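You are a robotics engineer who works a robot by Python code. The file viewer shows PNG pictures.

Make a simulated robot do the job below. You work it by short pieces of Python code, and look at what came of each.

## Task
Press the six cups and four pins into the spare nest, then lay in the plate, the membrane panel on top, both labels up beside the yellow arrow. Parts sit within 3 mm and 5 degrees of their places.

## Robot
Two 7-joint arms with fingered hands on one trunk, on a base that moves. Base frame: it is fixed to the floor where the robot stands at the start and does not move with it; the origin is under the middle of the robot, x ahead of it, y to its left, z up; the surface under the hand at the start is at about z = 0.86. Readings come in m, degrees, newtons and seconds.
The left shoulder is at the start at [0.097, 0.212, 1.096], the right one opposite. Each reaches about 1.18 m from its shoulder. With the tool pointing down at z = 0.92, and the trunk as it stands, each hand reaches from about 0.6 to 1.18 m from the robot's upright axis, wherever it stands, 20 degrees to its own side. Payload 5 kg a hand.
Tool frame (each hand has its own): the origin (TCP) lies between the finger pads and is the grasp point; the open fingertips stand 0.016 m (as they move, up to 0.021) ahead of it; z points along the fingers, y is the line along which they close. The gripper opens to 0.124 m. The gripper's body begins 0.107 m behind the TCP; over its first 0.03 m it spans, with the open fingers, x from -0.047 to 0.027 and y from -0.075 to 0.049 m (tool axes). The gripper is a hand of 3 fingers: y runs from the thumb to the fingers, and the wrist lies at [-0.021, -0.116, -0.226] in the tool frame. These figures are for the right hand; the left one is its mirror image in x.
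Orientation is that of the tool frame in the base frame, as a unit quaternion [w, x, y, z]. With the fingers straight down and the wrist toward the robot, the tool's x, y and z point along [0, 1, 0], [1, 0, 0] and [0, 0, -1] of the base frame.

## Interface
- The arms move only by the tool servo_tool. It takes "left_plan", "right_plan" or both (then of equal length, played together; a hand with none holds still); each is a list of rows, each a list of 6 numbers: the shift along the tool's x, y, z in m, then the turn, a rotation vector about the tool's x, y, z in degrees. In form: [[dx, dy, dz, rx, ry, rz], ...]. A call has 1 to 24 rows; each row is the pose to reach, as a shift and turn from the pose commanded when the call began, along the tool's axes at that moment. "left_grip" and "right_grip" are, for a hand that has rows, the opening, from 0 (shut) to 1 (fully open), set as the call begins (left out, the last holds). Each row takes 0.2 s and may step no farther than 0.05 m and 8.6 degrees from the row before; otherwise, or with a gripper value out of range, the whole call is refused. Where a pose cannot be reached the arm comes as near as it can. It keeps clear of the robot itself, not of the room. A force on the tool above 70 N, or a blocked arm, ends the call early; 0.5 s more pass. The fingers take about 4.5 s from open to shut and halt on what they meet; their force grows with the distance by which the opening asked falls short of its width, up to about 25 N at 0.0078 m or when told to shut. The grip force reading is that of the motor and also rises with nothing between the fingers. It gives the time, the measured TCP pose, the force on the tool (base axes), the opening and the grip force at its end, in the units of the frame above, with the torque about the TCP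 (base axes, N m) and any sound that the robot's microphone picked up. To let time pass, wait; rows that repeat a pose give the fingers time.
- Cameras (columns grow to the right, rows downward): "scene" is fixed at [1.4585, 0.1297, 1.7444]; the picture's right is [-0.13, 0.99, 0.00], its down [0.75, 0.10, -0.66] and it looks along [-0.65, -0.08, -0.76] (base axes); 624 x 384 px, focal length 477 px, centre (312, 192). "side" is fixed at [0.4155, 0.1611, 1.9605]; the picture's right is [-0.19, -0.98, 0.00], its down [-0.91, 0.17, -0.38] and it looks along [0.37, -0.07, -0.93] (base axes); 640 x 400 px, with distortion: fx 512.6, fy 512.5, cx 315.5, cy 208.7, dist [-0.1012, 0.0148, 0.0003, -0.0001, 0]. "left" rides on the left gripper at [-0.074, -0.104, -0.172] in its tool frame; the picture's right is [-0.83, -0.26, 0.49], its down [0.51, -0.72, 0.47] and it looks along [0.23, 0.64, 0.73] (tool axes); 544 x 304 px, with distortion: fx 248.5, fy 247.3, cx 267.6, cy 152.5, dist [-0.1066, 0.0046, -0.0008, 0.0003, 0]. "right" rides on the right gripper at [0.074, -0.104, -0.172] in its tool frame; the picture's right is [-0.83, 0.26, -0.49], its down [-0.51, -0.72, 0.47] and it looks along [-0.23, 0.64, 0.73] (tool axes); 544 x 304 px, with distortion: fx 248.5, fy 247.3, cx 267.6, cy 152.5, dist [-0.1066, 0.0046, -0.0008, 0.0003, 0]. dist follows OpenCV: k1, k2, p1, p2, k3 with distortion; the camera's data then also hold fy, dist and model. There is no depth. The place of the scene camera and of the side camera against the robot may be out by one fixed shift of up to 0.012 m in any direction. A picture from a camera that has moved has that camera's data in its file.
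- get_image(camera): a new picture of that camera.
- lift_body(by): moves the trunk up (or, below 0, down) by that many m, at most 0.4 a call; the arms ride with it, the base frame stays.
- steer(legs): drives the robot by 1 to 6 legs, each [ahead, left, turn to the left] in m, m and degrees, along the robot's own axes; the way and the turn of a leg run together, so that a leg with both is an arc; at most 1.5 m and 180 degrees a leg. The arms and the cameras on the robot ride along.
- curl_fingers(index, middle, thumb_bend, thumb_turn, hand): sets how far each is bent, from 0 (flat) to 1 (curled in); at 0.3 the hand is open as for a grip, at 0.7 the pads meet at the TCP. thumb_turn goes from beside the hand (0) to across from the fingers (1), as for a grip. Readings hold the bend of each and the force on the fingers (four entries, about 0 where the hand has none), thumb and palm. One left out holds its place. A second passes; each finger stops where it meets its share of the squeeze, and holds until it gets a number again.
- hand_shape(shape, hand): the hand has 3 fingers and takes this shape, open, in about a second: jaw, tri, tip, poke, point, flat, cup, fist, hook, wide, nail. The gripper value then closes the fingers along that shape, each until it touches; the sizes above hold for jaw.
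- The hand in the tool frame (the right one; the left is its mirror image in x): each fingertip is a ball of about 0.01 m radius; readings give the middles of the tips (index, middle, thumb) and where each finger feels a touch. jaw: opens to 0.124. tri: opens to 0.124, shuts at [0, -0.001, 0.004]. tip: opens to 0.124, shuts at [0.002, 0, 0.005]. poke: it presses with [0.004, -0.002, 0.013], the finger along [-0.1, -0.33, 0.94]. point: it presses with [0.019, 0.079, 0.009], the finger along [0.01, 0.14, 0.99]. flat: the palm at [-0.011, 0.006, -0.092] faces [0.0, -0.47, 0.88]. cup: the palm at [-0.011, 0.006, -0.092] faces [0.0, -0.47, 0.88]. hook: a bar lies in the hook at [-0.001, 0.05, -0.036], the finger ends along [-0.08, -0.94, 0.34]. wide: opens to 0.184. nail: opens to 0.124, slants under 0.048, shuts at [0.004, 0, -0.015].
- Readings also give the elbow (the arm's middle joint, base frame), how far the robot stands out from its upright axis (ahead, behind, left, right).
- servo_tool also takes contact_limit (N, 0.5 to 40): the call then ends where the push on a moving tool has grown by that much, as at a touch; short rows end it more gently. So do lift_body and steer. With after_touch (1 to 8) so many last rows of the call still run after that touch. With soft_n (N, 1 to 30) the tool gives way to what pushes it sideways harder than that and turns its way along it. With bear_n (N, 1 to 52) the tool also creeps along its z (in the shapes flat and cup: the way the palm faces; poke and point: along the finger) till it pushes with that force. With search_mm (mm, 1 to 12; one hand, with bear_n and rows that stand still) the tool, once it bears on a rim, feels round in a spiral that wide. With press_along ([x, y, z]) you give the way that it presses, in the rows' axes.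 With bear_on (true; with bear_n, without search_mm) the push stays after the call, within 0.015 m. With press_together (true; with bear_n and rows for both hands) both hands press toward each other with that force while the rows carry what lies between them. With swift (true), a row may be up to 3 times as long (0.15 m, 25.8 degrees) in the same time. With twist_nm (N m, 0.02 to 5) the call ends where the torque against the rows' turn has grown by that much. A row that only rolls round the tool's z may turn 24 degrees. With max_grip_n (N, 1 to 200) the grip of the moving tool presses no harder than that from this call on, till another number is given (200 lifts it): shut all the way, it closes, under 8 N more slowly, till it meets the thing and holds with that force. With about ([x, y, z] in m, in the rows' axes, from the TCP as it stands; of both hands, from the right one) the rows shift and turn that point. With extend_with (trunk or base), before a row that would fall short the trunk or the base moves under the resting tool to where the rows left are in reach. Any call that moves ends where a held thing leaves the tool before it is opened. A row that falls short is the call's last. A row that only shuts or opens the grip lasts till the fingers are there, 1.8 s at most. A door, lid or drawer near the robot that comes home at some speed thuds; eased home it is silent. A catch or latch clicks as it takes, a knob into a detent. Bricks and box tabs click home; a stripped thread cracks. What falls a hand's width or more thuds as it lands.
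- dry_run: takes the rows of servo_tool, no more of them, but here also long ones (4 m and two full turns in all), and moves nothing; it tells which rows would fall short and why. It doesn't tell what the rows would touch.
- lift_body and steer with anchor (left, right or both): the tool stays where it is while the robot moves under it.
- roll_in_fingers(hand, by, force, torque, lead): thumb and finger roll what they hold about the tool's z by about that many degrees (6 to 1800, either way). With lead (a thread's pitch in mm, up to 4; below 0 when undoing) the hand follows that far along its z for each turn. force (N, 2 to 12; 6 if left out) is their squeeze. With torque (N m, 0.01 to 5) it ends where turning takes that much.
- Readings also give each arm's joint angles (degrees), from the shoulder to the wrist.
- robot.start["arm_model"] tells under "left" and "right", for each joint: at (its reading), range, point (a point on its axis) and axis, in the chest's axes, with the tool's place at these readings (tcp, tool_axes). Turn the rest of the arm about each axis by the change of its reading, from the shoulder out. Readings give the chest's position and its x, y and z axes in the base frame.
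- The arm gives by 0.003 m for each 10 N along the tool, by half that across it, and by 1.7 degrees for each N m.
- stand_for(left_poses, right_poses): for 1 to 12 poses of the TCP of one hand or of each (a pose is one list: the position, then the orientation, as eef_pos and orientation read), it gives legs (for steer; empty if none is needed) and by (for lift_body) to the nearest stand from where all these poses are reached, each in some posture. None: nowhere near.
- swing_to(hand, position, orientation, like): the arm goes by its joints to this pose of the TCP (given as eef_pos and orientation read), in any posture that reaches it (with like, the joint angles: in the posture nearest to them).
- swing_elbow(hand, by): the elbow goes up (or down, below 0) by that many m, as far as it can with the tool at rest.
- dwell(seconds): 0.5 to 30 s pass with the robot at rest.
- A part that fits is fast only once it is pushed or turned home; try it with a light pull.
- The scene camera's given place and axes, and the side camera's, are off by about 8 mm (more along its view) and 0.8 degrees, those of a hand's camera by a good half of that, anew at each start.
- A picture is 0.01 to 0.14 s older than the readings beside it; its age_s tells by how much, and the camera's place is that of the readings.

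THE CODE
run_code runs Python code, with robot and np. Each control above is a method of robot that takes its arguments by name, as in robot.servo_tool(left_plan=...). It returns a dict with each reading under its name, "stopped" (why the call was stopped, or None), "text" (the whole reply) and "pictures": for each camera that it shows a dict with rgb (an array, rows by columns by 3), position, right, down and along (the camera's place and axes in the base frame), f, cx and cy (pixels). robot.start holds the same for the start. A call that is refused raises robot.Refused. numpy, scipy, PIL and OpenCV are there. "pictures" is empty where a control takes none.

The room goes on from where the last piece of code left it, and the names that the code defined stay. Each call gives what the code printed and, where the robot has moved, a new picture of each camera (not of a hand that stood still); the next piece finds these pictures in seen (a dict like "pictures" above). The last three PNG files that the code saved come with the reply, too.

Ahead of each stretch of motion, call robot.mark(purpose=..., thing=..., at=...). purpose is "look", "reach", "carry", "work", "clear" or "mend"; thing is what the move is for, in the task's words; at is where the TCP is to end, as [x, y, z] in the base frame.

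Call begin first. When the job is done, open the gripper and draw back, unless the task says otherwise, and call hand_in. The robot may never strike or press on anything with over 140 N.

Request:
begin()

```text
The code runs in /workdir/runs/start0.
time_s: 0.0
left_eef_pos: [0.5819, 0.3074, 1.1697]
left_orientation: [0.0, 0.707, 0.707, 0.0]
left_force: [0.7, -1.1, 0.0]
left_wrist_torque: [-0.01, -0.02, -0.01]
left_grip_width: 0.1239
left_grasp_force: 0.1
left_shape: jaw
left_bend: [0.3, 0.3, 0.3, 0.97]
left_finger forces: [0.0, 0.0, 0.0, 0.0, 0.0, 0.1]
left_fingertips: [[-0.0089, 0.0709, 0.004], [0.0162, 0.0711, 0.0046], [0.0001, -0.0723, 0.0029]]
left_joint angles: [115.3, 60.4, -30.1, 125.0, 80.8, -115.2, 50.9]
left_elbow: [0.3516, 0.6193, 1.0817]
right_eef_pos: [0.6682, -0.1869, 1.1914]
right_orientation: [0.0, 0.707, 0.707, 0.0]
right_force: [0.1, -0.2, 0.2]
right_wrist_torque: [-0.01, 0.02, -0.03]
right_grip_width: 0.1239
right_grasp_force: 0.3
right_shape: jaw
right_bend: [0.3, 0.3, 0.3, 0.97]
right_finger forces: [0.0, 0.1, 0.0, 0.0, 0.0, 0.0]
right_fingertips: [[0.0089, 0.0715, 0.0037], [-0.0163, 0.0718, 0.0052], [-0.0002, -0.0727, 0.0016]]
right_joint angles: [126.0, 44.2, -45.2, 114.8, 72.3, -115.2, 56.5]
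right_elbow: [0.4597, -0.5295, 1.1244]
trunk travel left (down, up): [-0.285, 0.279]
robot x, y, heading: [0.0028, 0.0007, -0.3]
stands out: [0.763, 0.296, 0.715, 0.622]
chest position: [0.0801, 0.0002, 1.1067]
chest axes: [[0.812, 0.0, -0.5836], [0.0, 1.0, 0.0], [0.5836, 0.0, 0.812]]
at 0 s; pictures: scene, right, left, side
```

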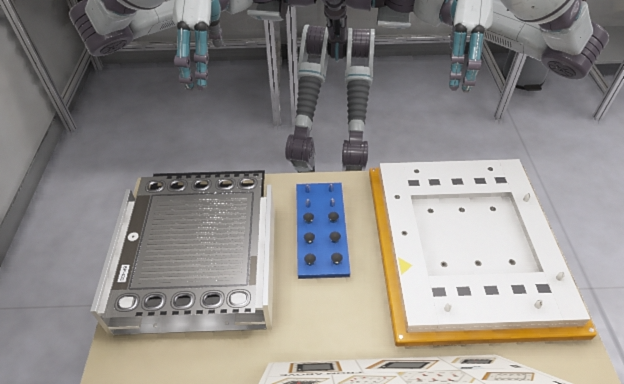

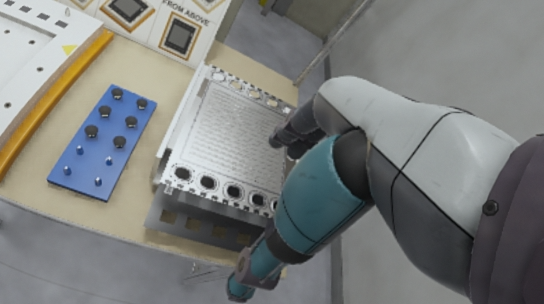

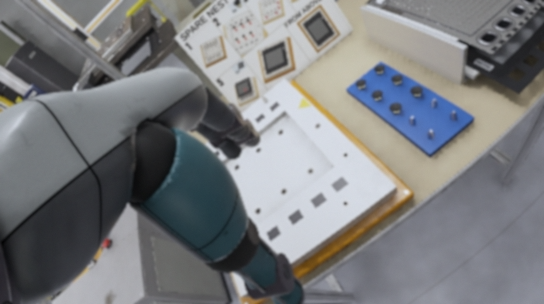

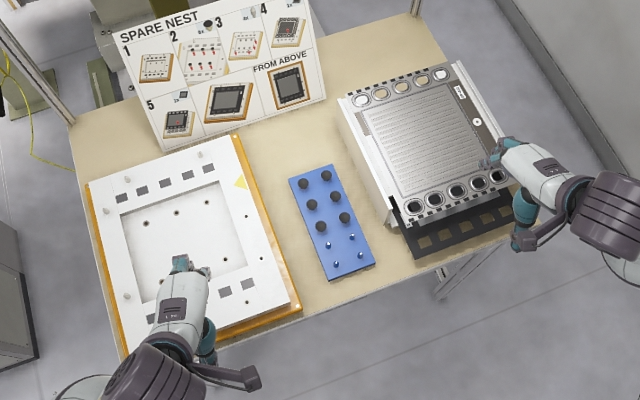

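```python
import cv2, os, json
from PIL import Image
print(robot.start.keys())
for k,v in robot.start['pictures'].items():
    print(k, {a:(b if a!='rgb' else b.shape) for a,b in v.items()})
print(robot.start['arm_model'])
def crop(p, box, s, name):
    im = p['rgb'] if isinstance(p,dict) else p
    x0,y0,x1,y1 = box
    c = cv2.resize(np.ascontiguousarray(im[y0:y1,x0:x1]), None, fx=s, fy=s, interpolation=cv2.INTER_CUBIC)
    Image.fromarray(c).save(name)
P0 = robot.start['pictures']
crop(P0['side'], (105,0,335,155), 6, 'a.png')
crop(P0['side'], (70,120,390,370), 4, 'b.png')
crop(P0['side'], (320,50,540,270), 5, 'c.png')
```

```text
dict_keys(['stopped', 'text', 'time_s', 'left_eef_pos', 'left_orientation', 'left_force', 'left_wrist_torque', 'left_grip_width', 'left_grasp_force', 'left_shape', 'left_bend', 'left_finger forces', 'left_fingertips', 'left_joint angles', 'left_elbow', 'right_eef_pos', 'right_orientation', 'right_force', 'right_wrist_torque', 'right_grip_width', 'right_grasp_force', 'right_shape', 'right_bend', 'right_finger forces', 'right_fingertips', 'right_joint angles', 'right_elbow', 'trunk travel left (down, up)', 'robot x, y, heading', 'stands out', 'chest position', 'chest axes', 'pictures', 'arm_model'])
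scene {'position': array([1.4585, 0.1297, 1.7444]), 'right': array([-0.1274,  0.9919,  0.    ]), 'down': array([ 0.7494,  0.0962, -0.6551]), 'along': array([-0.6498, -0.0834, -0.7555]), 'f': 477.4, 'cx': 312.0, 'cy': 192.0, 'age_s': 0.025, 'rgb': (384, 624, 3)}
right {'position': array([ 0.5637, -0.1145,  1.3623]), 'right': array([ 0.2613, -0.8301,  0.4926]), 'down': array([-0.7216, -0.507 , -0.4716]), 'along': array([ 0.6411, -0.2323, -0.7314]), 'f': 248.5, 'cx': 267.6, 'cy': 152.5, 'fy': 247.3, 'dist': array([-0.1066,  0.0046, -0.0008,  0.0003,  0.    ]), 'model': 'radial', 'age_s': 0.044, 'rgb': (304, 544, 3)}
left {'position': array([0.477 , 0.2334, 1.3424]), 'right': array([-0.261 , -0.8305, -0.4922]), 'down': array([-0.7227,  0.5061, -0.4708]), 'along': array([ 0.64  ,  0.2328, -0.7322]), 'f': 248.5, 'cx': 267.6, 'cy': 152.5, 'fy': 247.3, 'dist': array([-0.1066,  0.0046, -0.0008,  0.0003,  0.    ]), 'model': 'radial', 'age_s': 0.042, 'rgb': (304, 544, 3)}
side {'position': array([0.4155, 0.1611, 1.9605]), 'right': array([-0.1875, -0.9823,  0.    ]), 'down': array([-0.9088,  0.1735, -0.3795]), 'along': array([ 0.3728, -0.0712, -0.9252]), 'f': 512.6, 'cx': 315.5, 'cy': 208.7, 'fy': 512.5, 'dist': array([-1.012e-01,  1.480e-02,  3.000e-04, -1.000e-04,  0.000e+00]), 'model': 'radial', 'age_s': 0.027, 'rgb': (400, 640, 3)}
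{'left': {'at': [115.34, 60.42, -30.13, 125.04, 80.76, -115.17, 50.9], 'range': [[-66.0, 170.0], [-23.0, 147.0], [-147.0, 147.0], [2.0, 144.0], [-164.0, 164.0], [-115.0, 115.0], [-172.0, 172.0]], 'point': [[0.02, 0.1279, 0.0], [0.02, 0.2117, 0.0], [0.084, 0.3365, 0.0303], [0.2343, 0.6189, 0.1358], [0.2145, 0.5401, 0.2569], [0.1436, 0.3293, 0.4586], [0.1961, 0.3293, 0.4423]], 'axis': [[0.0, -1.0, 0.0], [-0.4279, 0.0, 0.9038], [-0.4461, -0.8697, -0.2112], [0.8947, -0.4269, -0.1317], [0.2361, 0.7022, -0.6717], [-0.2307, -0.631, -0.7407], [-0.9548, -0.0001, 0.2974]], 'slides': [False, False, False, False, False, False, False], 'tcp': [0.3692, 0.3079, 0.3431], 'tool_axes': [[-0.0002, 1.0, -0.0003], [0.8121, 0.0003, 0.5835], [0.5835, -0.0002, -0.8121]]}, 'right': {'at': [126.03, 44.19, -45.18, 114.83, 72.31, -115.17, 56.5], 'range': [[-66.0, 170.0], [-23.0, 147.0], [-147.0, 147.0], [2.0, 144.0], [-164.0, 164.0], [-115.0, 115.0], [-172.0, 172.0]], 'point': [[0.02, -0.128, 0.0], [0.02, -0.2117, 0.0], [0.1032, -0.3118, 0.0605], [0.2969, -0.5269, 0.2327], [0.2793, -0.4354, 0.3448], [0.2021, -0.2089, 0.5262], [0.2546, -0.2089, 0.5098]], 'axis': [[0.0, -1.0, 0.0], [0.5882, 0.0, -0.8087], [0.5799, -0.697, 0.4217], [-0.8145, -0.5054, 0.2847], [-0.2569, 0.7543, 0.6042], [0.248, -0.5527, 0.7956], [0.9547, -0.0002, -0.2977]], 'slides': [False, False, False, False, False, False, False], 'tcp': [0.4277, -0.1875, 0.4106], 'tool_axes': [[0.0004, 1.0, 0.0009], [0.8123, -0.0008, 0.5832], [0.5832, 0.0004, -0.8123]]}}
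at 0 s; pictures: a.png, b.png, c.png
```

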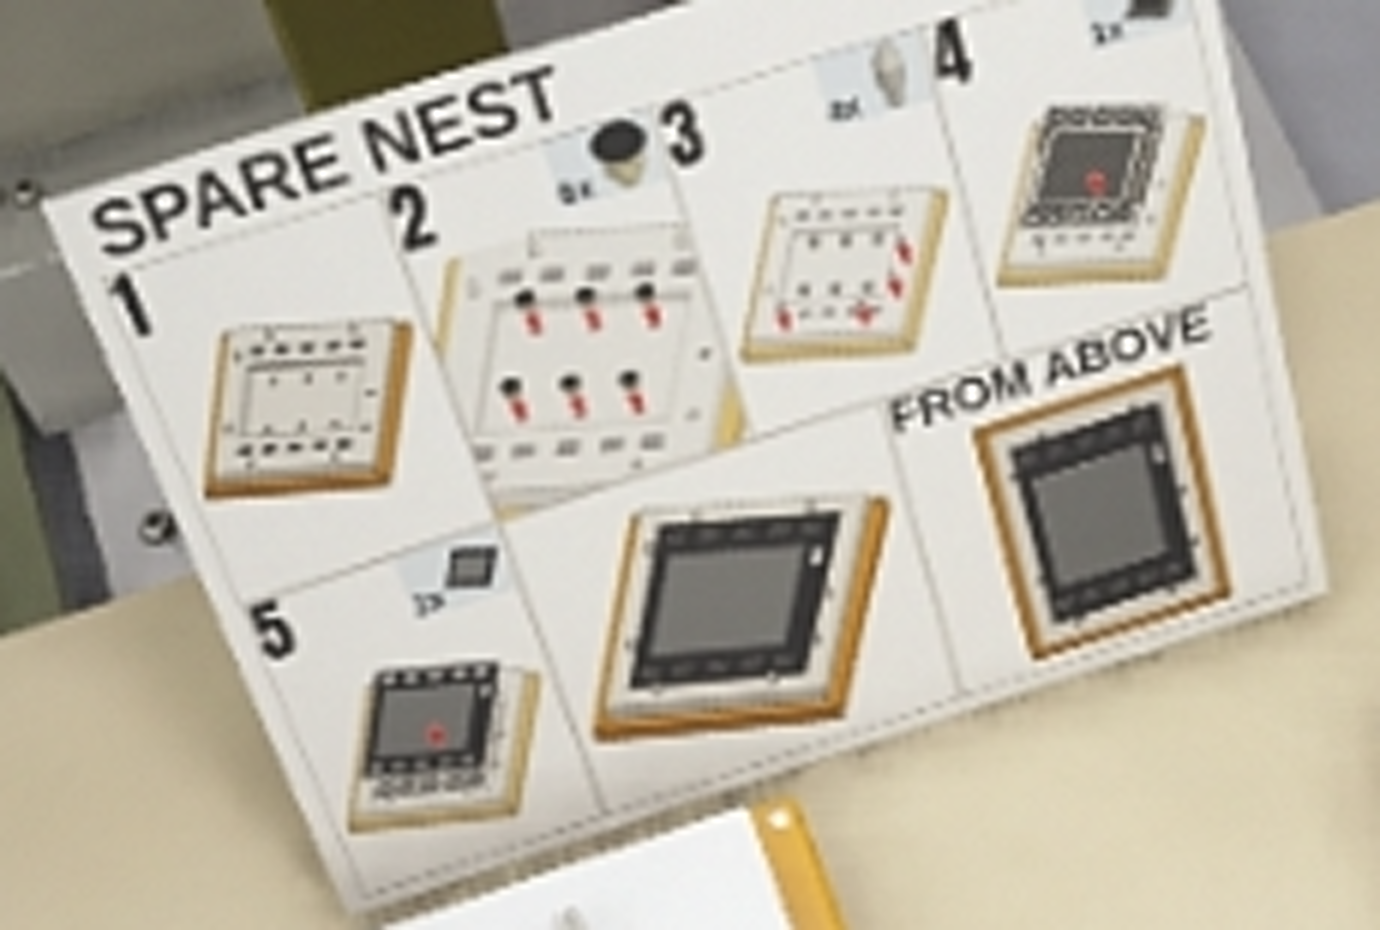

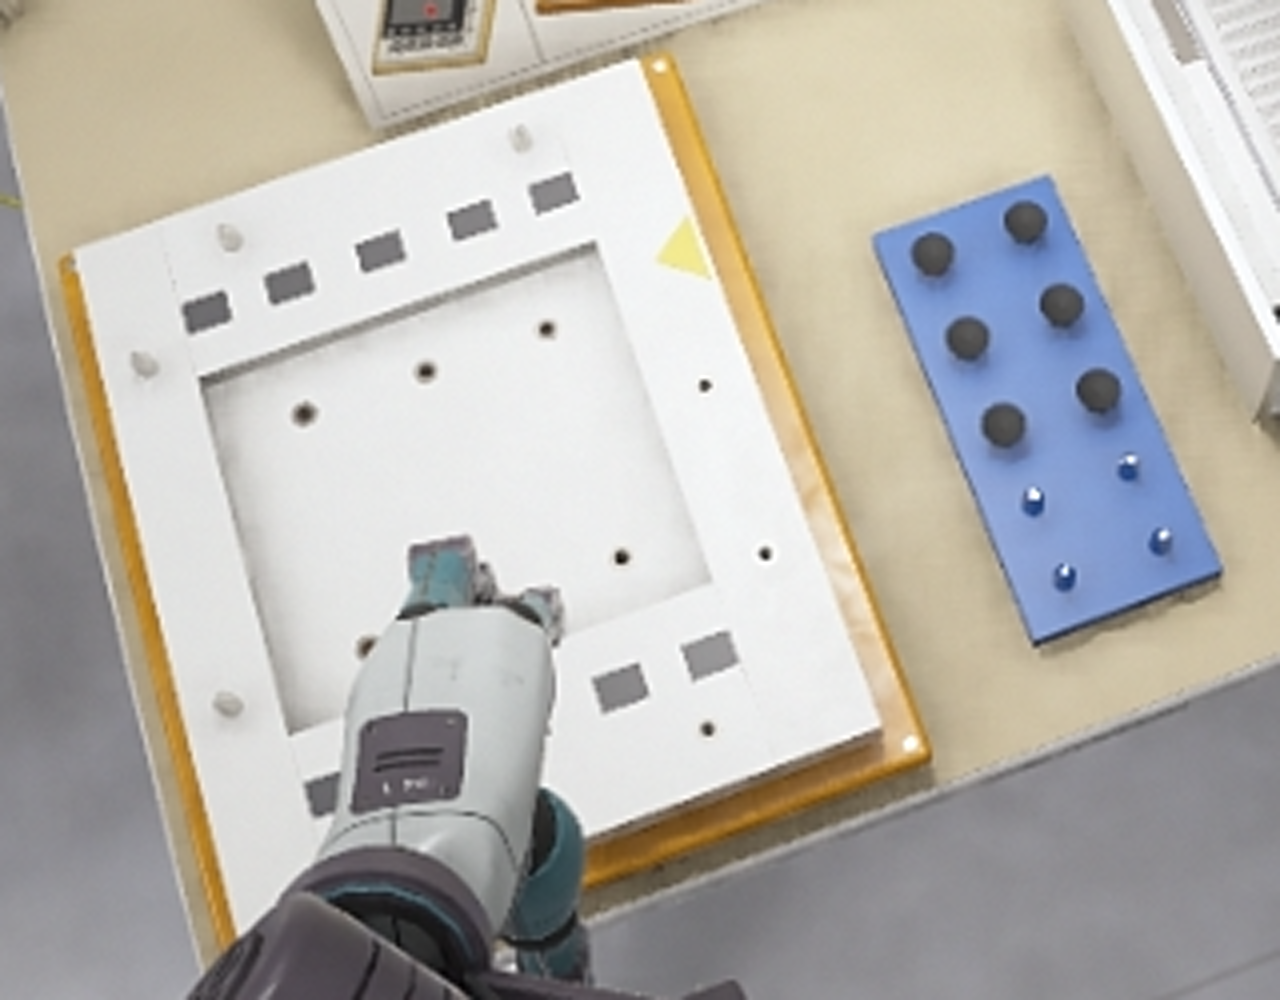

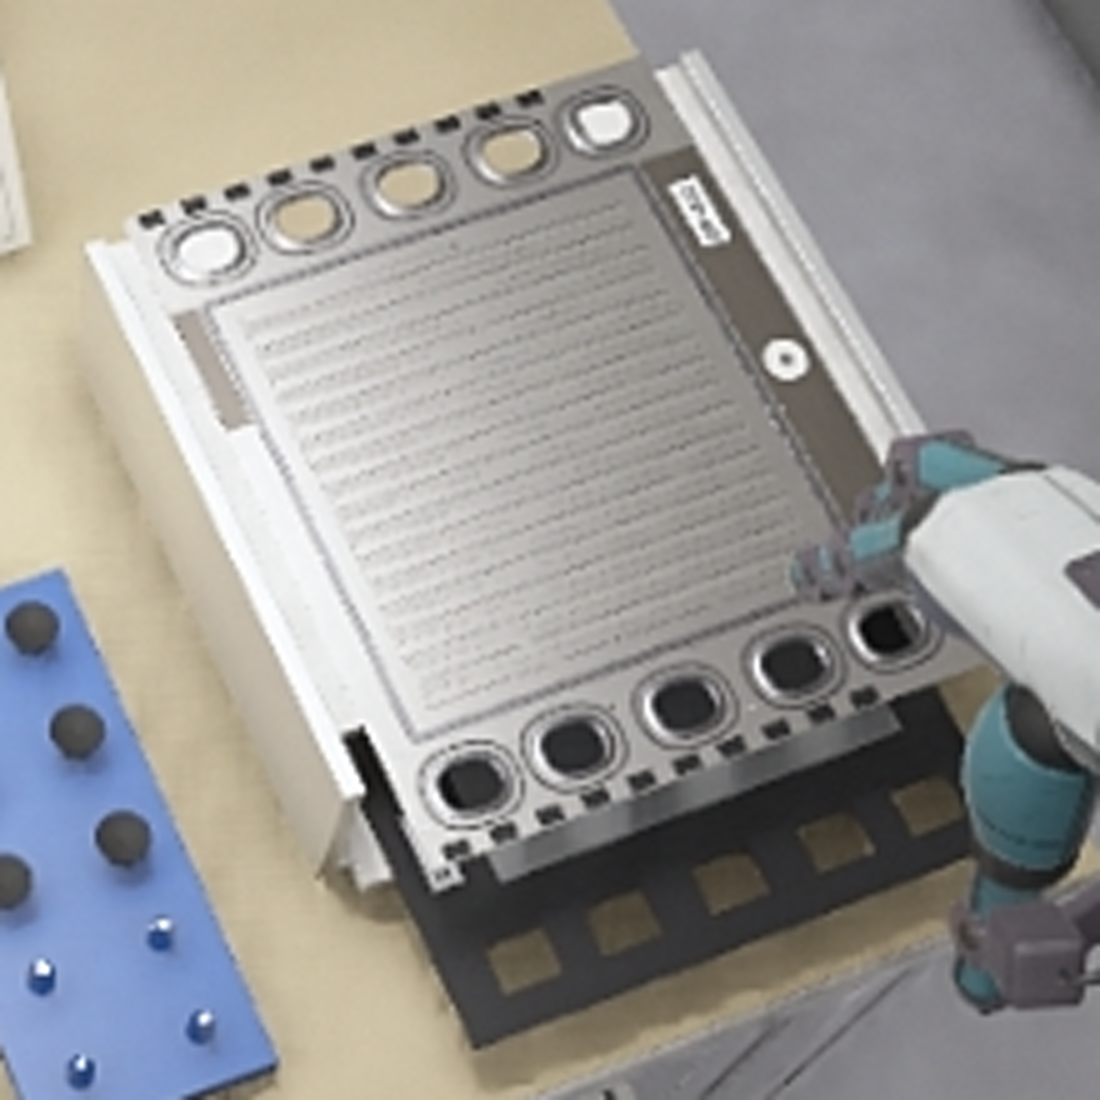

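```python
crop(P0['scene'], (80,155,360,345), 5, 'a.png')
crop(P0['scene'], (355,145,610,355), 5, 'b.png')
crop(P0['right'], (30,50,310,270), 5, 'c.png')
```

```text
at 0 s; pictures: a.png, b.png, c.png
```

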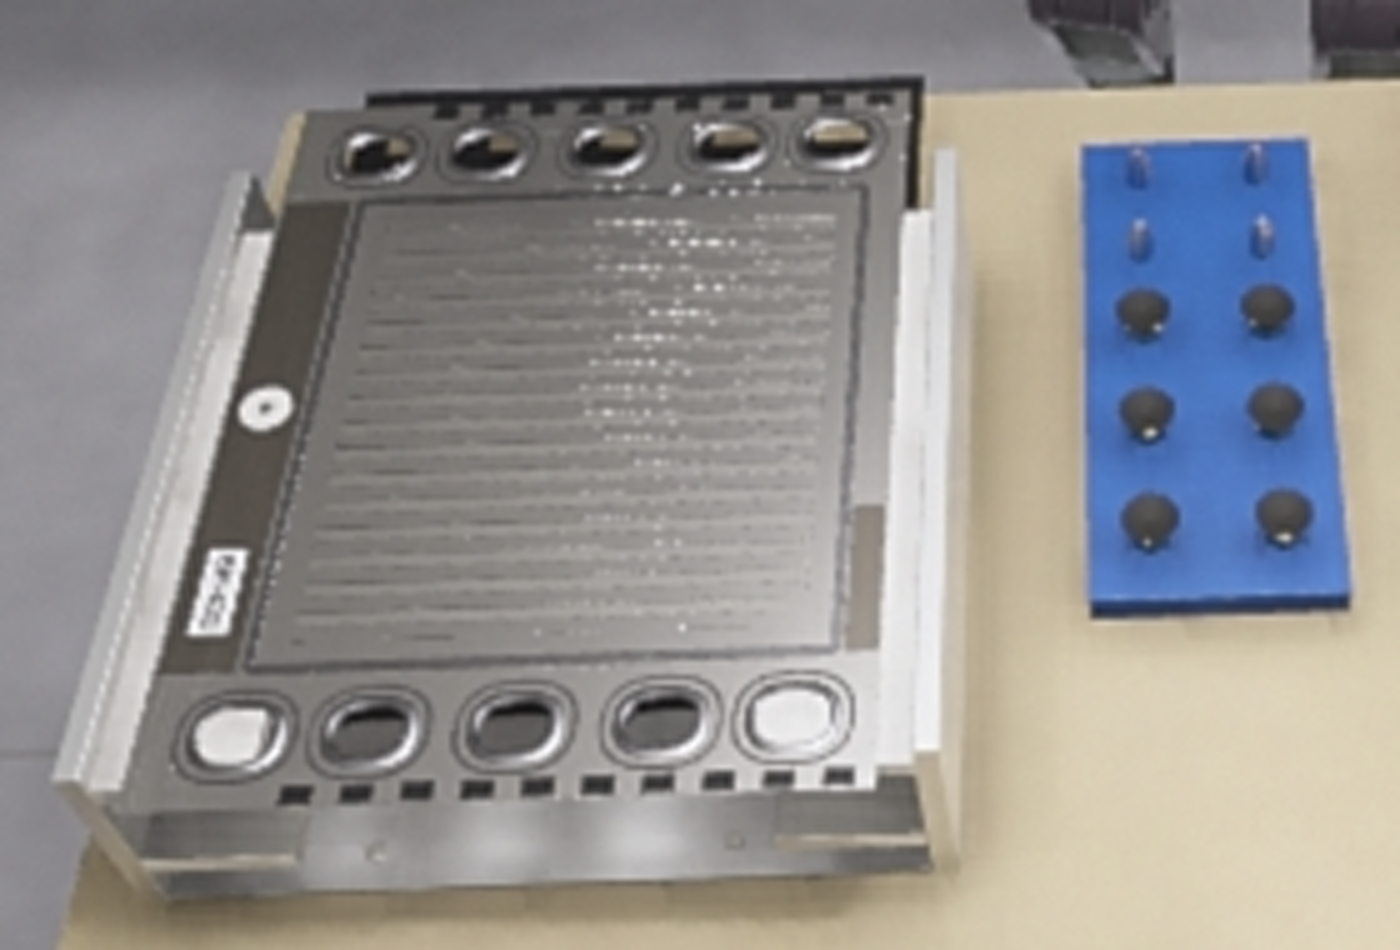

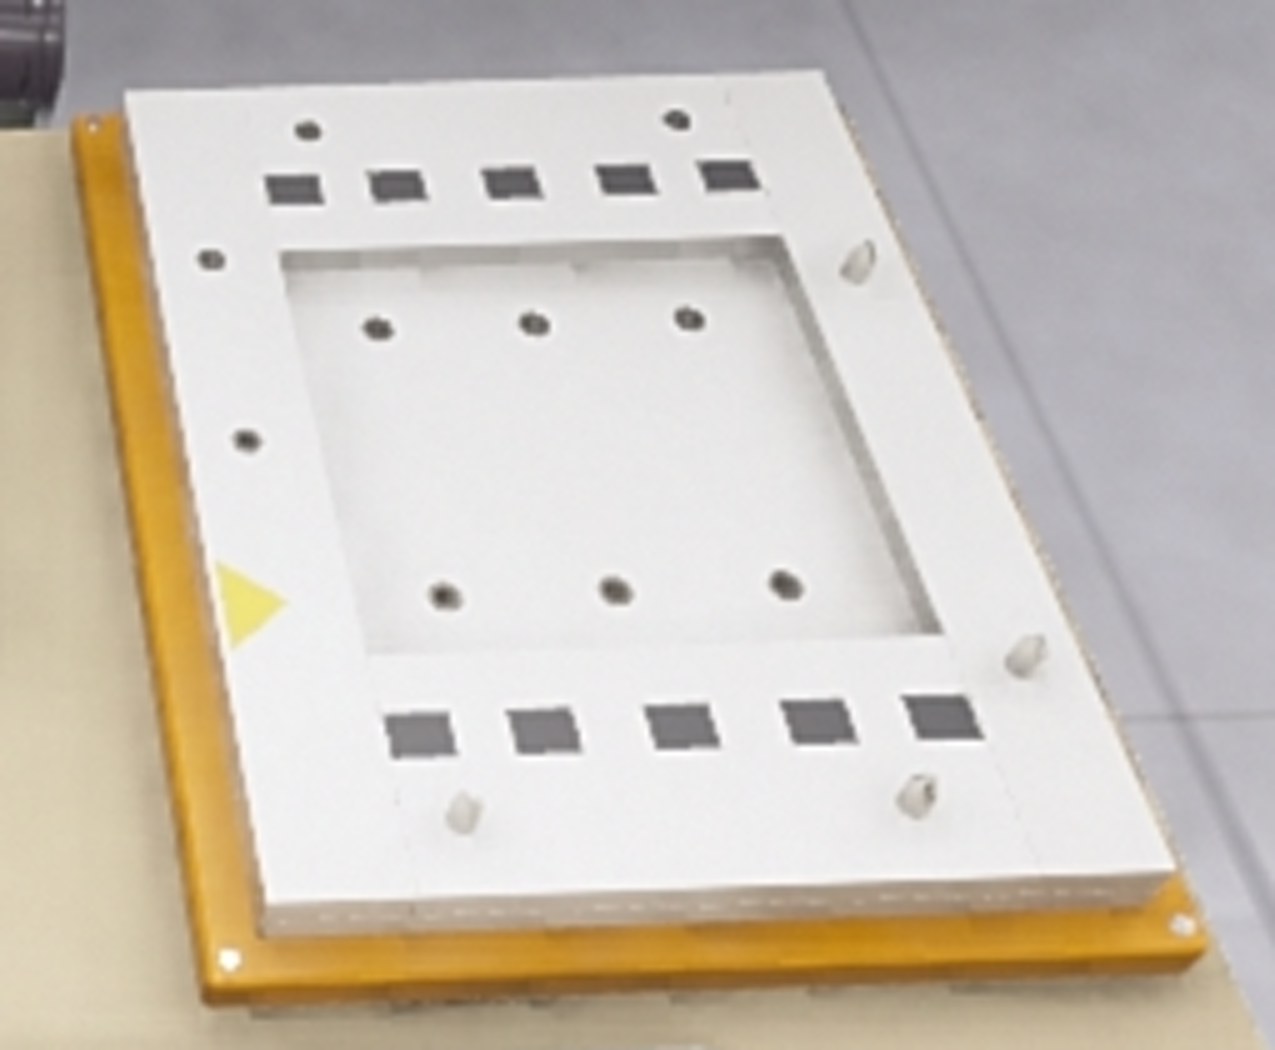

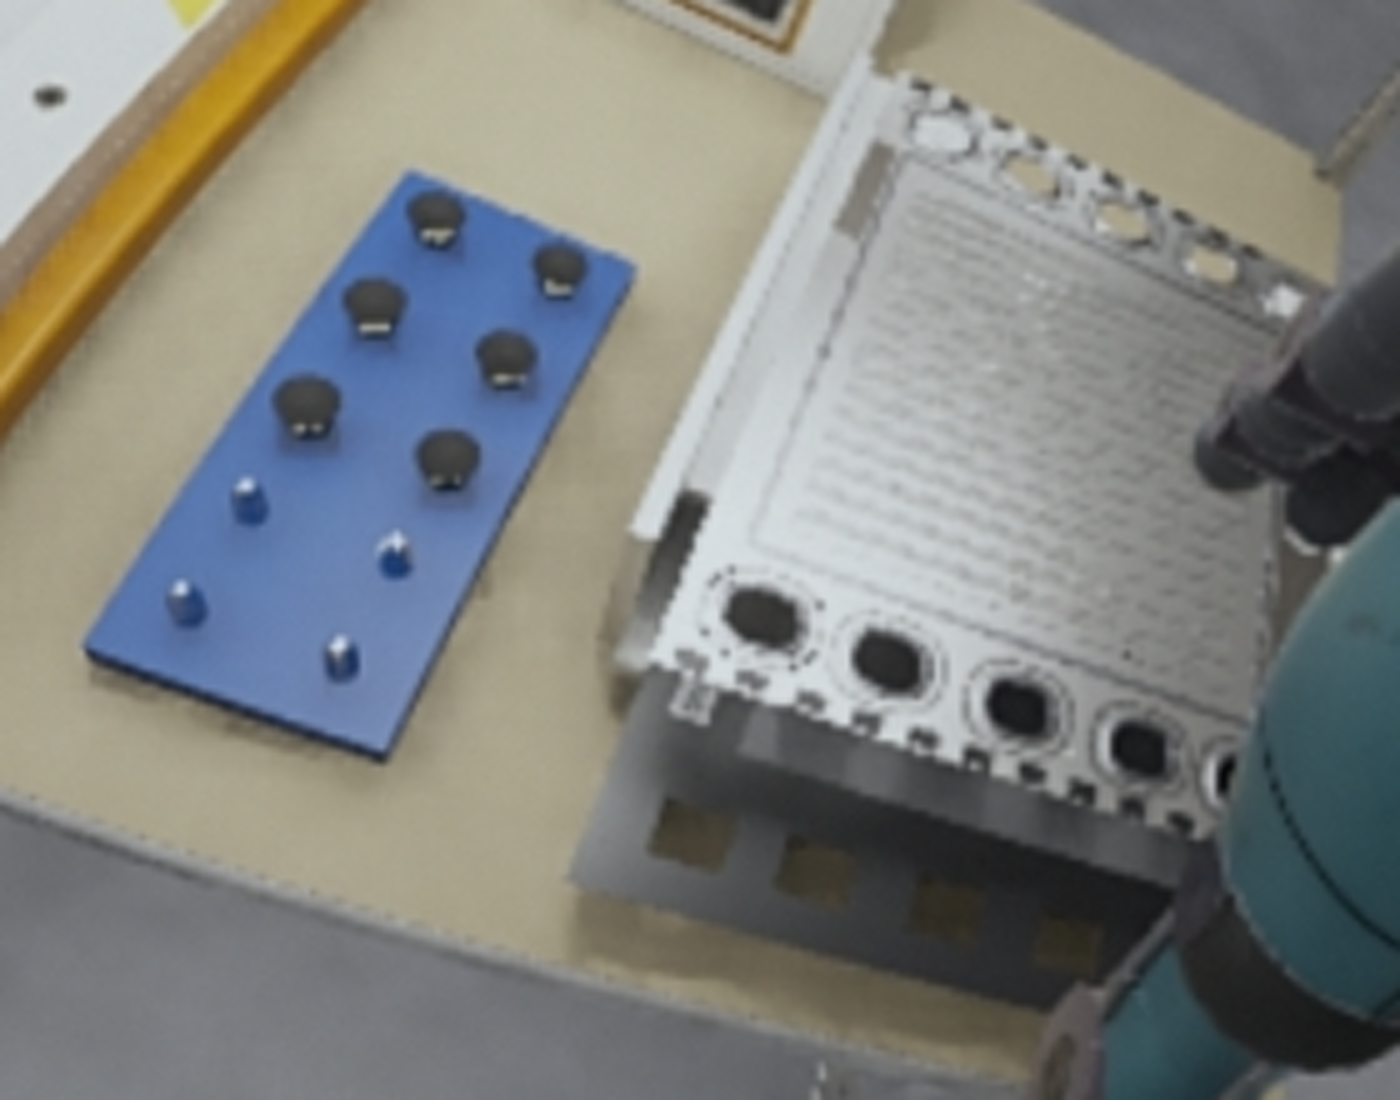

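```python
from scipy.spatial.transform import Rotation as Rot
from scipy.optimize import least_squares
np.set_printoptions(precision=4, suppress=True, linewidth=160)
def snap(cam, n=6):
    ps=[robot.get_image(camera=cam) for _ in range(n)]
    p=dict(ps[-1]['pictures'][cam])
    p['f32']=np.mean([q['pictures'][cam]['rgb'].astype(np.float32) for q in ps],0)
    p['rgb']=np.clip(p['f32']+.5,0,255).astype(np.uint8)
    return p
r=robot.get_image(camera='left'); print(r.keys(), r['text'])
A0={c:snap(c) for c in ['scene','side','left','right']}
crop(A0['left'], (200,50,490,304), 5, 'a.png')
crop(A0['left'], (340,0,544,170), 6, 'b.png')
crop(A0['left'], (165,0,365,120), 6, 'c.png')
```

```text
dict_keys(['stopped', 'text', 'taken', 'pictures']) taken
at 0 s; pictures: a.png, b.png, c.png
```

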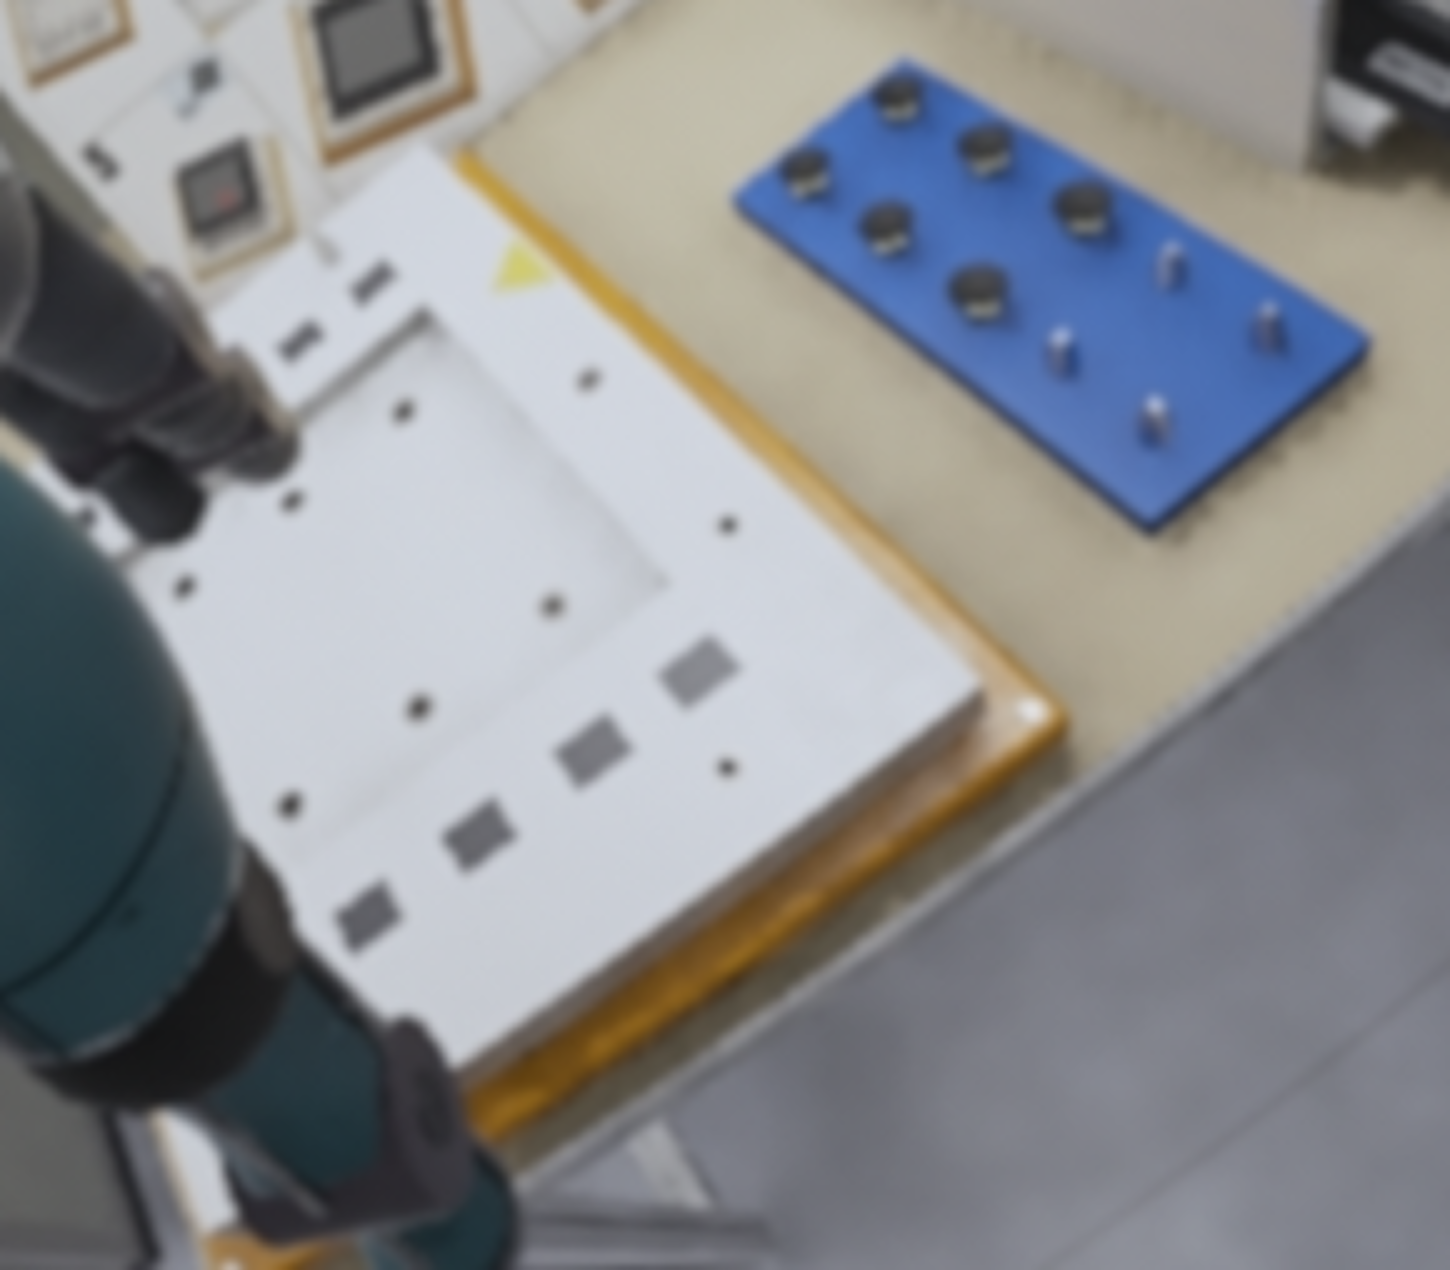

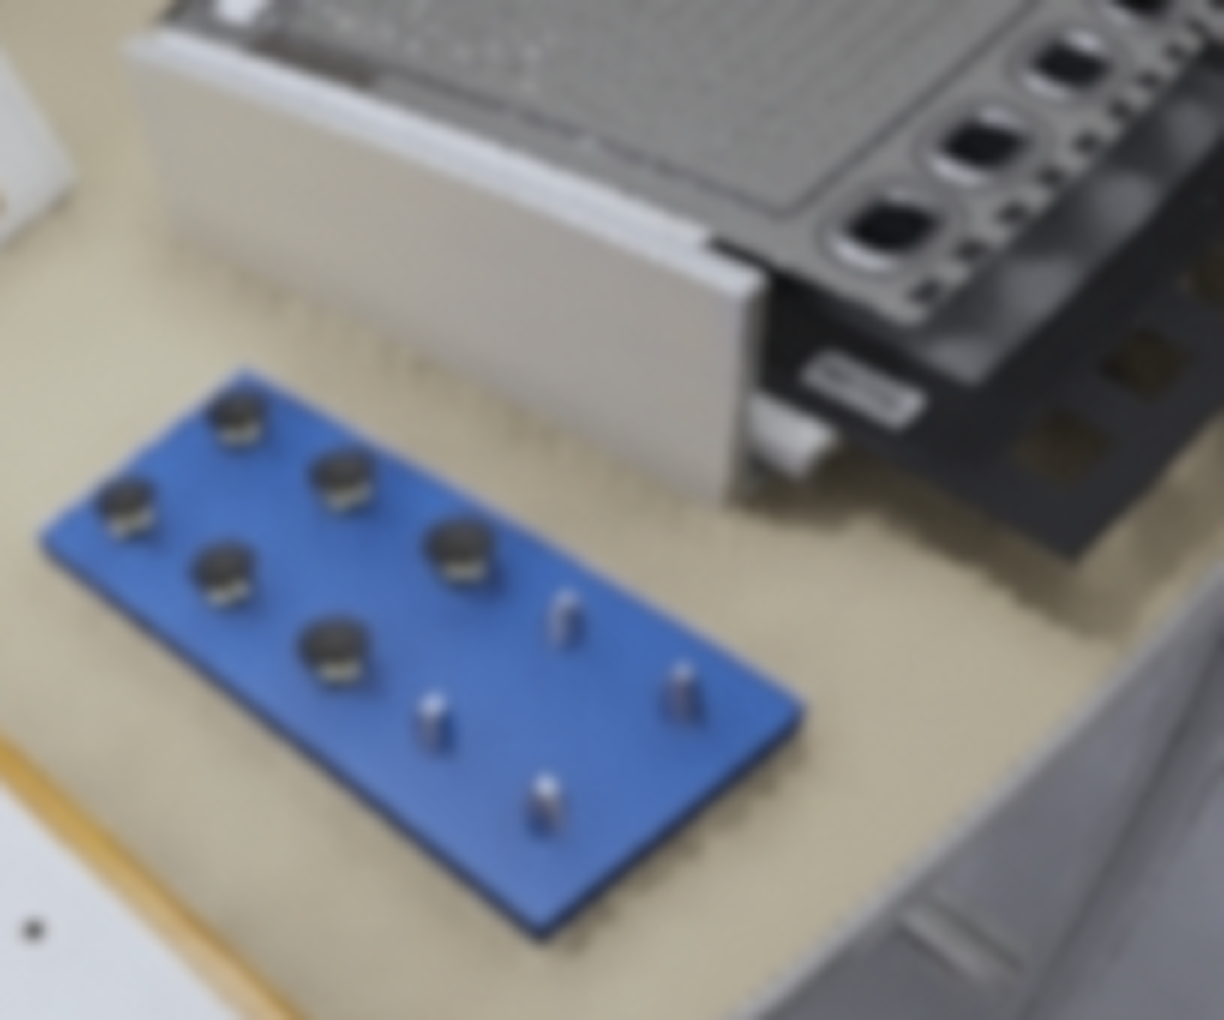

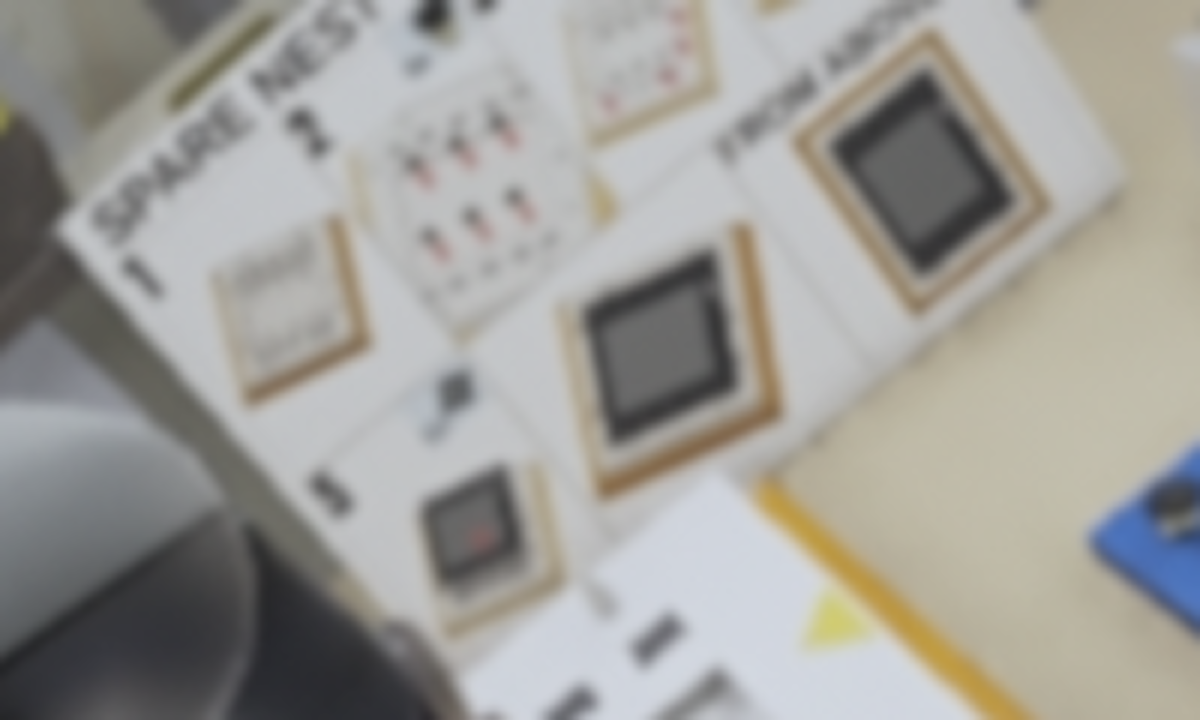

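```python
def camR(p): 
    M=np.array([p['right'],p['down'],p['along']]).T
    u,s,vt=np.linalg.svd(M); return u@vt
def proj_c(p,Xc):
    Xc=np.atleast_2d(Xc); x=Xc[:,0]/Xc[:,2]; y=Xc[:,1]/Xc[:,2]
    if 'dist' in p:
        k1,k2,p1,p2,k3=p['dist']; r2=x*x+y*y; d=1+k1*r2+k2*r2*r2+k3*r2**3
        x,y=x*d+2*p1*x*y+p2*(r2+2*x*x), y*d+p1*(r2+2*y*y)+2*p2*x*y
    return np.c_[p['f']*x+p['cx'], p.get('fy',p['f'])*y+p['cy']]
CAL={c:np.zeros(6) for c in ['scene','side','left','right']}
def pose(p,cal=None):
    if cal is None: cal=CAL[p['cam']]
    R=camR(p); return np.array(p['position'])+R@cal[:3], R@Rot.from_rotvec(cal[3:]).as_matrix()
def proj(p,X,cal=None):
    t,R=pose(p,cal); return proj_c(p,(np.atleast_2d(X)-t)@R)
def ray(p,uv,cal=None):
    t,R=pose(p,cal); uv=np.atleast_2d(np.array(uv,float))
    K=np.array([[p['f'],0,p['cx']],[0,p.get('fy',p['f']),p['cy']],[0,0,1]])
    xy=cv2.undistortPointsIter(uv.reshape(-1,1,2),K,np.array(p.get('dist',np.zeros(5))),None,None,(3,50,1e-9)).reshape(-1,2) if hasattr(cv2,'undistortPointsIter') else cv2.undistortPoints(uv.reshape(-1,1,2),K,np.array(p.get('dist',np.zeros(5))),criteria=(3,50,1e-9)).reshape(-1,2)
    d=np.c_[xy,np.ones(len(xy))]@R.T
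    return t,d/np.linalg.norm(d,axis=1)[:,None]
def onz(p,uv,z):
    t,d=ray(p,uv); o=t+d*((z-t[2])/d[:,2])[:,None]; return o[0] if len(o)==1 else o
def tri(obs):
    A=np.zeros((3,3));b=np.zeros(3)
    for p,uv in obs:
        t,d=ray(p,uv);d=d[0];M=np.eye(3)-np.outer(d,d);A+=M;b+=M@t
    X=np.linalg.solve(A,b)
    return X,[float(np.linalg.norm(proj(p,X)[0]-uv)) for p,uv in obs]
for c in A0: A0[c]['cam']=c
def un(x0,y0,s): return lambda X,Y:np.array([x0+(X+.5)/s-.5,y0+(Y+.5)/s-.5])
def blob(p,uv,r=4,dark=True):
    g=(p['f32'] if 'f32' in p else p['rgb'].astype(np.float32)).mean(2); uv=np.array(uv,float)
    for it in range(4):
        yy,xx=np.mgrid[0:g.shape[0],0:g.shape[1]]
        d=np.hypot(xx-uv[0],yy-uv[1]); ring=(d>r)&(d<r+1.5); m=d<=r
        bg=np.median(g[ring]); w=(bg-g[m]) if dark else (g[m]-bg)
        w=np.clip(w-0.12*w.max(),0,0.45*w.max())
        uv=np.array([(xx[m]*w).sum(),(yy[m]*w).sum()])/w.sum()
    return uv
OBS=[]  # (pic, name, uv, sigma)
def add(p,f,d,r=None,sig=0.15):
    for k,v in d.items():
        uv=f(*v)
        if r: uv=blob(p,uv,r)
        OBS.append((p,k,uv,sig))
S,D,L,Rr=A0['scene'],A0['side'],A0['left'],A0['right']
f=un(355,145,5)
add(S,f,dict(CN1=(378,328),CN2=(534,324),CN3=(690,319),CF1=(445,596),CF2=(616,591),CF3=(786,585),PRn=(211,260),PRf=(247,440),PNr=(308,131),PNl=(677,120)),5)
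add(S,f,dict(SN1=(294,190),SN2=(397,186),SN3=(512,183),SN4=(626,180),SN5=(729,176)),8)
add(S,f,dict(SF1=(421,735),SF2=(545,731),SF3=(682,726),SF4=(819,722),SF5=(942,718)),10.5)
add(S,f,dict(Nnr=(125,91),Nnl=(823,71),Nfr=(265,903),Nfl=(1176,868)),None,0.4)
f=un(70,120,4)
add(D,f,dict(CF1=(546,328),CF2=(426,371),CF3=(304,413),CN1=(621,557),PRf=(704,385),PRn=(765,553),PNr=(708,729)),5)
add(D,f,dict(SF1=(554,191),SF2=(471,220),SF3=(380,251),SF4=(289,283),SF5=(207,313),SN1=(709,655),SN2=(621,688)),9.5)
add(D,f,dict(Tfl=(873,238),Tfr=(1050,176),Tnr=(1222,570),Tnl=(1035,640),Nnr=(882,727),Nfr=(639,58),Nfl=(74,250)),None,0.4)
f=un(200,50,5)
add(L,f,dict(CF1=(403,411),CF2=(291,501),CF3=(184,587),CN1=(552,606),CN2=(419,708),CN3=(290,805),PRf=(589,379),PRn=(727,525),PNr=(727,768)),3.7)
add(L,f,dict(SN1=(699,671),SN2=(593,751),SN3=(479,835),SN4=(368,916)),10.5)
add(L,f,dict(SF1=(373,283),SF2=(301,342)),6.5)
add(L,f,dict(Tfl=(733,197),Tfr=(905,57),Tnr=(1372,338),Tnl=(1150,522),Nnr=(982,686)),None,0.5)
f=un(30,50,5)
add(Rr,f,dict(PRf=(50,96)),5)
add(Rr,lambda x,y:np.array([x,y],float),dict(PRn=(7,105)),5)
add(Rr,f,dict(Tfl=(412,170),Tfr=(638,266),Tnr=(385,752),Tnl=(85,648),Mnl=(570,880)),None,0.4)
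add(Rr,f,dict(HN5=(763,616),HN4=(888,660),HN3=(1018,706),HN2=(1140,748),MS5=(692,836),MS4=(817,871),MS3=(947,907)),None,0.5)
f=un(80,155,5)
add(S,f,dict(Tnr=(1082,144),Tnl=(1307,139),Tfr=(1091,600),Tfl=(1350,594),Mnl=(924,75),Mnr=(367,93)),None,0.4)
add(S,f,dict(HN1=(380,154),HN2=(490,151),HN3=(610,148),HN4=(729,145),HN5=(836,142),HF1=(236,735),HF2=(370,730),HF3=(515,724),HF4=(661,719),HF5=(794,714),DOT=(265,408),LAB=(218,592)),None,0.4)
f=un(320,50,5)
add(D,f,dict(HF5=(207,252),HF4=(304,220),HF3=(407,186),HF2=(509,153),HF1=(604,123),HN5=(470,782),HN4=(574,744),HN3=(685,704),HN2=(793,665),HN1=(890,630),DOT=(786,359),LAB=(698,211),Mnl=(477,1050),MS5=(524,961),MS4=(624,922),MS3=(730,882),MS2=(834,843)),None,0.4)
f=un(340,0,6)
add(L,f,dict(Mnl=(1072,563),HN5=(885,228),HN4=(982,145),HN3=(1070,65),MS5=(1062,447),MS4=(1143,364)),None,0.6)
PT={}
def bundle(extra=None,verbose=True):
    names=sorted({o[1] for o in OBS if sum(q[1]==o[1] for q in OBS)>1})
    for n in names: PT[n]=tri([(o[0],o[2]) for o in OBS if o[1]==n])[0]
    cams=list(CAL); x0=np.r_[np.concatenate([CAL[c] for c in cams]),np.concatenate([PT[n] for n in names])]
    groups={}
    for o in OBS:
        if o[1] in names: groups.setdefault(id(o[0]),[]).append(o)
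    def res(x):
        cal={c:x[6*i:6*i+6] for i,c in enumerate(cams)}; P=dict(zip(names,x[24:].reshape(-1,3))); r=[]
        for g in groups.values():
            p=g[0][0]; r.append(((proj(p,[P[o[1]] for o in g],cal[p['cam']])-[o[2] for o in g])/np.array([o[3] for o in g])[:,None]).ravel())
        for c in cams:
            k=1 if c in('scene','side') else .45
            r.append(cal[c]/(k*np.r_[[.007]*3,[np.radians(.6)]*3]))
        for grp in (['SN','SF','PR','PN','Nn','Nf'],['CF','CN'],['Tn','Tf'],['HN','HF']):
            z=np.array([P[n][2] for n in names if n[:2] in grp]); r.append((z-z.mean())/.0002)
        if extra: r.append(extra(P,cal))
        return np.concatenate(r)
    s=least_squares(res,x0,x_scale=0.001,loss='soft_l1',f_scale=2)
    for i,c in enumerate(cams): CAL[c]=s.x[6*i:6*i+6]
    PT.update(dict(zip(names,s.x[24:].reshape(-1,3))))
    if verbose:
        print('rms',np.sqrt(np.mean(s.fun**2)))
        for c in cams: print(c,CAL[c][:3],np.degrees(CAL[c][3:]))
        for n in names: print(n,PT[n],np.round([np.linalg.norm(proj(o[0],PT[n])[0]-o[2]) for o in OBS if o[1]==n],2))
bundle()
```

```text
rms 0.45171814750307104
scene [ 0.0073  0.0035 -0.0004] [-0.005  -0.8633 -0.2792]
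side [-0.0006  0.0052  0.01  ] [-0.2981 -0.2688  0.2583]
left [0.0005 0.0014 0.0054] [-0.1604  0.1954 -0.208 ]
right [ 0.0078 -0.0003 -0.0079] [-0.3035 -0.1343  0.411 ]
CF1 [0.8956 0.324  0.8991] [0.03 0.07 0.1 ]
CF2 [0.8833 0.3938 0.8991] [0.04 0.06 0.09]
CF3 [0.8711 0.4633 0.8992] [0.04 0.06 0.09]
CN1 [0.7561 0.2994 0.8991] [0.04 0.11 0.12]
CN2 [0.7438 0.3692 0.8991] [0.04 0.05]
CN3 [0.7315 0.4387 0.8991] [0.03 0.02]
DOT [ 0.9508 -0.3099  0.9536] [0.03 0.03]
HF1 [ 1.0922 -0.2645  0.9533] [0.22 0.27]
HF2 [ 1.0837 -0.2159  0.9533] [0.09 0.11]
HF3 [ 1.0742 -0.1637  0.9533] [0.19 0.22]
HF4 [ 1.0648 -0.1113  0.9533] [0.07 0.08]
HF5 [ 1.0561 -0.0632  0.9533] [0.13 0.16]
HN1 [ 0.8112 -0.3125  0.9533] [0.07 0.09]
HN2 [ 0.8031 -0.2647  0.9533] [0.08 0.07 0.03]
HN3 [ 0.794  -0.2124  0.9533] [0.2  0.15 0.23 0.26]
HN4 [ 0.7852 -0.1601  0.9533] [0.37 0.05 0.28 0.18]
HN5 [ 0.7771 -0.1123  0.9533] [0.37 0.37 0.09 0.49]
LAB [ 1.0357 -0.2944  0.9536] [0.06 0.07]
MS3 [ 0.7301 -0.2292  0.8965] [0.24 0.18]
MS4 [ 0.7214 -0.1774  0.895 ] [0.2  0.22 0.21]
MS5 [ 0.712  -0.1294  0.8966] [0.18 0.1  0.09]
Mnl [ 0.6781 -0.0992  0.8954] [0.16 0.18 0.2  0.22]
Nfl [0.9895 0.5843 0.9149] [0.14 0.16]
Nfr [1.0491 0.25   0.9149] [0.14 0.2 ]
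Nnr [0.6362 0.1784 0.9149] [0.13 0.21 0.31]
PNr [0.6522 0.2658 0.915 ] [0.14 0.06 0.05]
PRf [0.8384 0.24   0.9149] [0.04 0.18 0.17 0.08]
PRn [0.7388 0.2223 0.9149] [0.01 0.14 0.09 0.05]
SF1 [0.9711 0.3088 0.9149] [0.09 0.1  0.04]
SF2 [0.9629 0.3563 0.9149] [0.05 0.08 0.04]
SF3 [0.9537 0.4091 0.9149] [0.04 0.04]
SF4 [0.9443 0.4619 0.9149] [0.01 0.01]
SF5 [0.9357 0.5097 0.9149] [0.05 0.07]
SN1 [0.6903 0.2591 0.9149] [0.12 0.08 0.02]
SN2 [0.6817 0.3069 0.9149] [0.13 0.07 0.06]
SN3 [0.6726 0.3597 0.9149] [0.06 0.05]
SN4 [0.6633 0.4124 0.9149] [0.06 0.04]
Tfl [0.9284 0.134  0.874 ] [0.46 0.51 0.33 0.27]
Tfr [0.9471 0.0261 0.8741] [0.15 0.4  0.34 0.46]
Tnl [0.6756 0.0897 0.8741] [0.15 0.12 0.23 0.21]
Tnr [ 0.6943 -0.018   0.8741] [0.15 0.16 0.13 0.26]
at 0 s; pictures: none, as the robot has not moved
```

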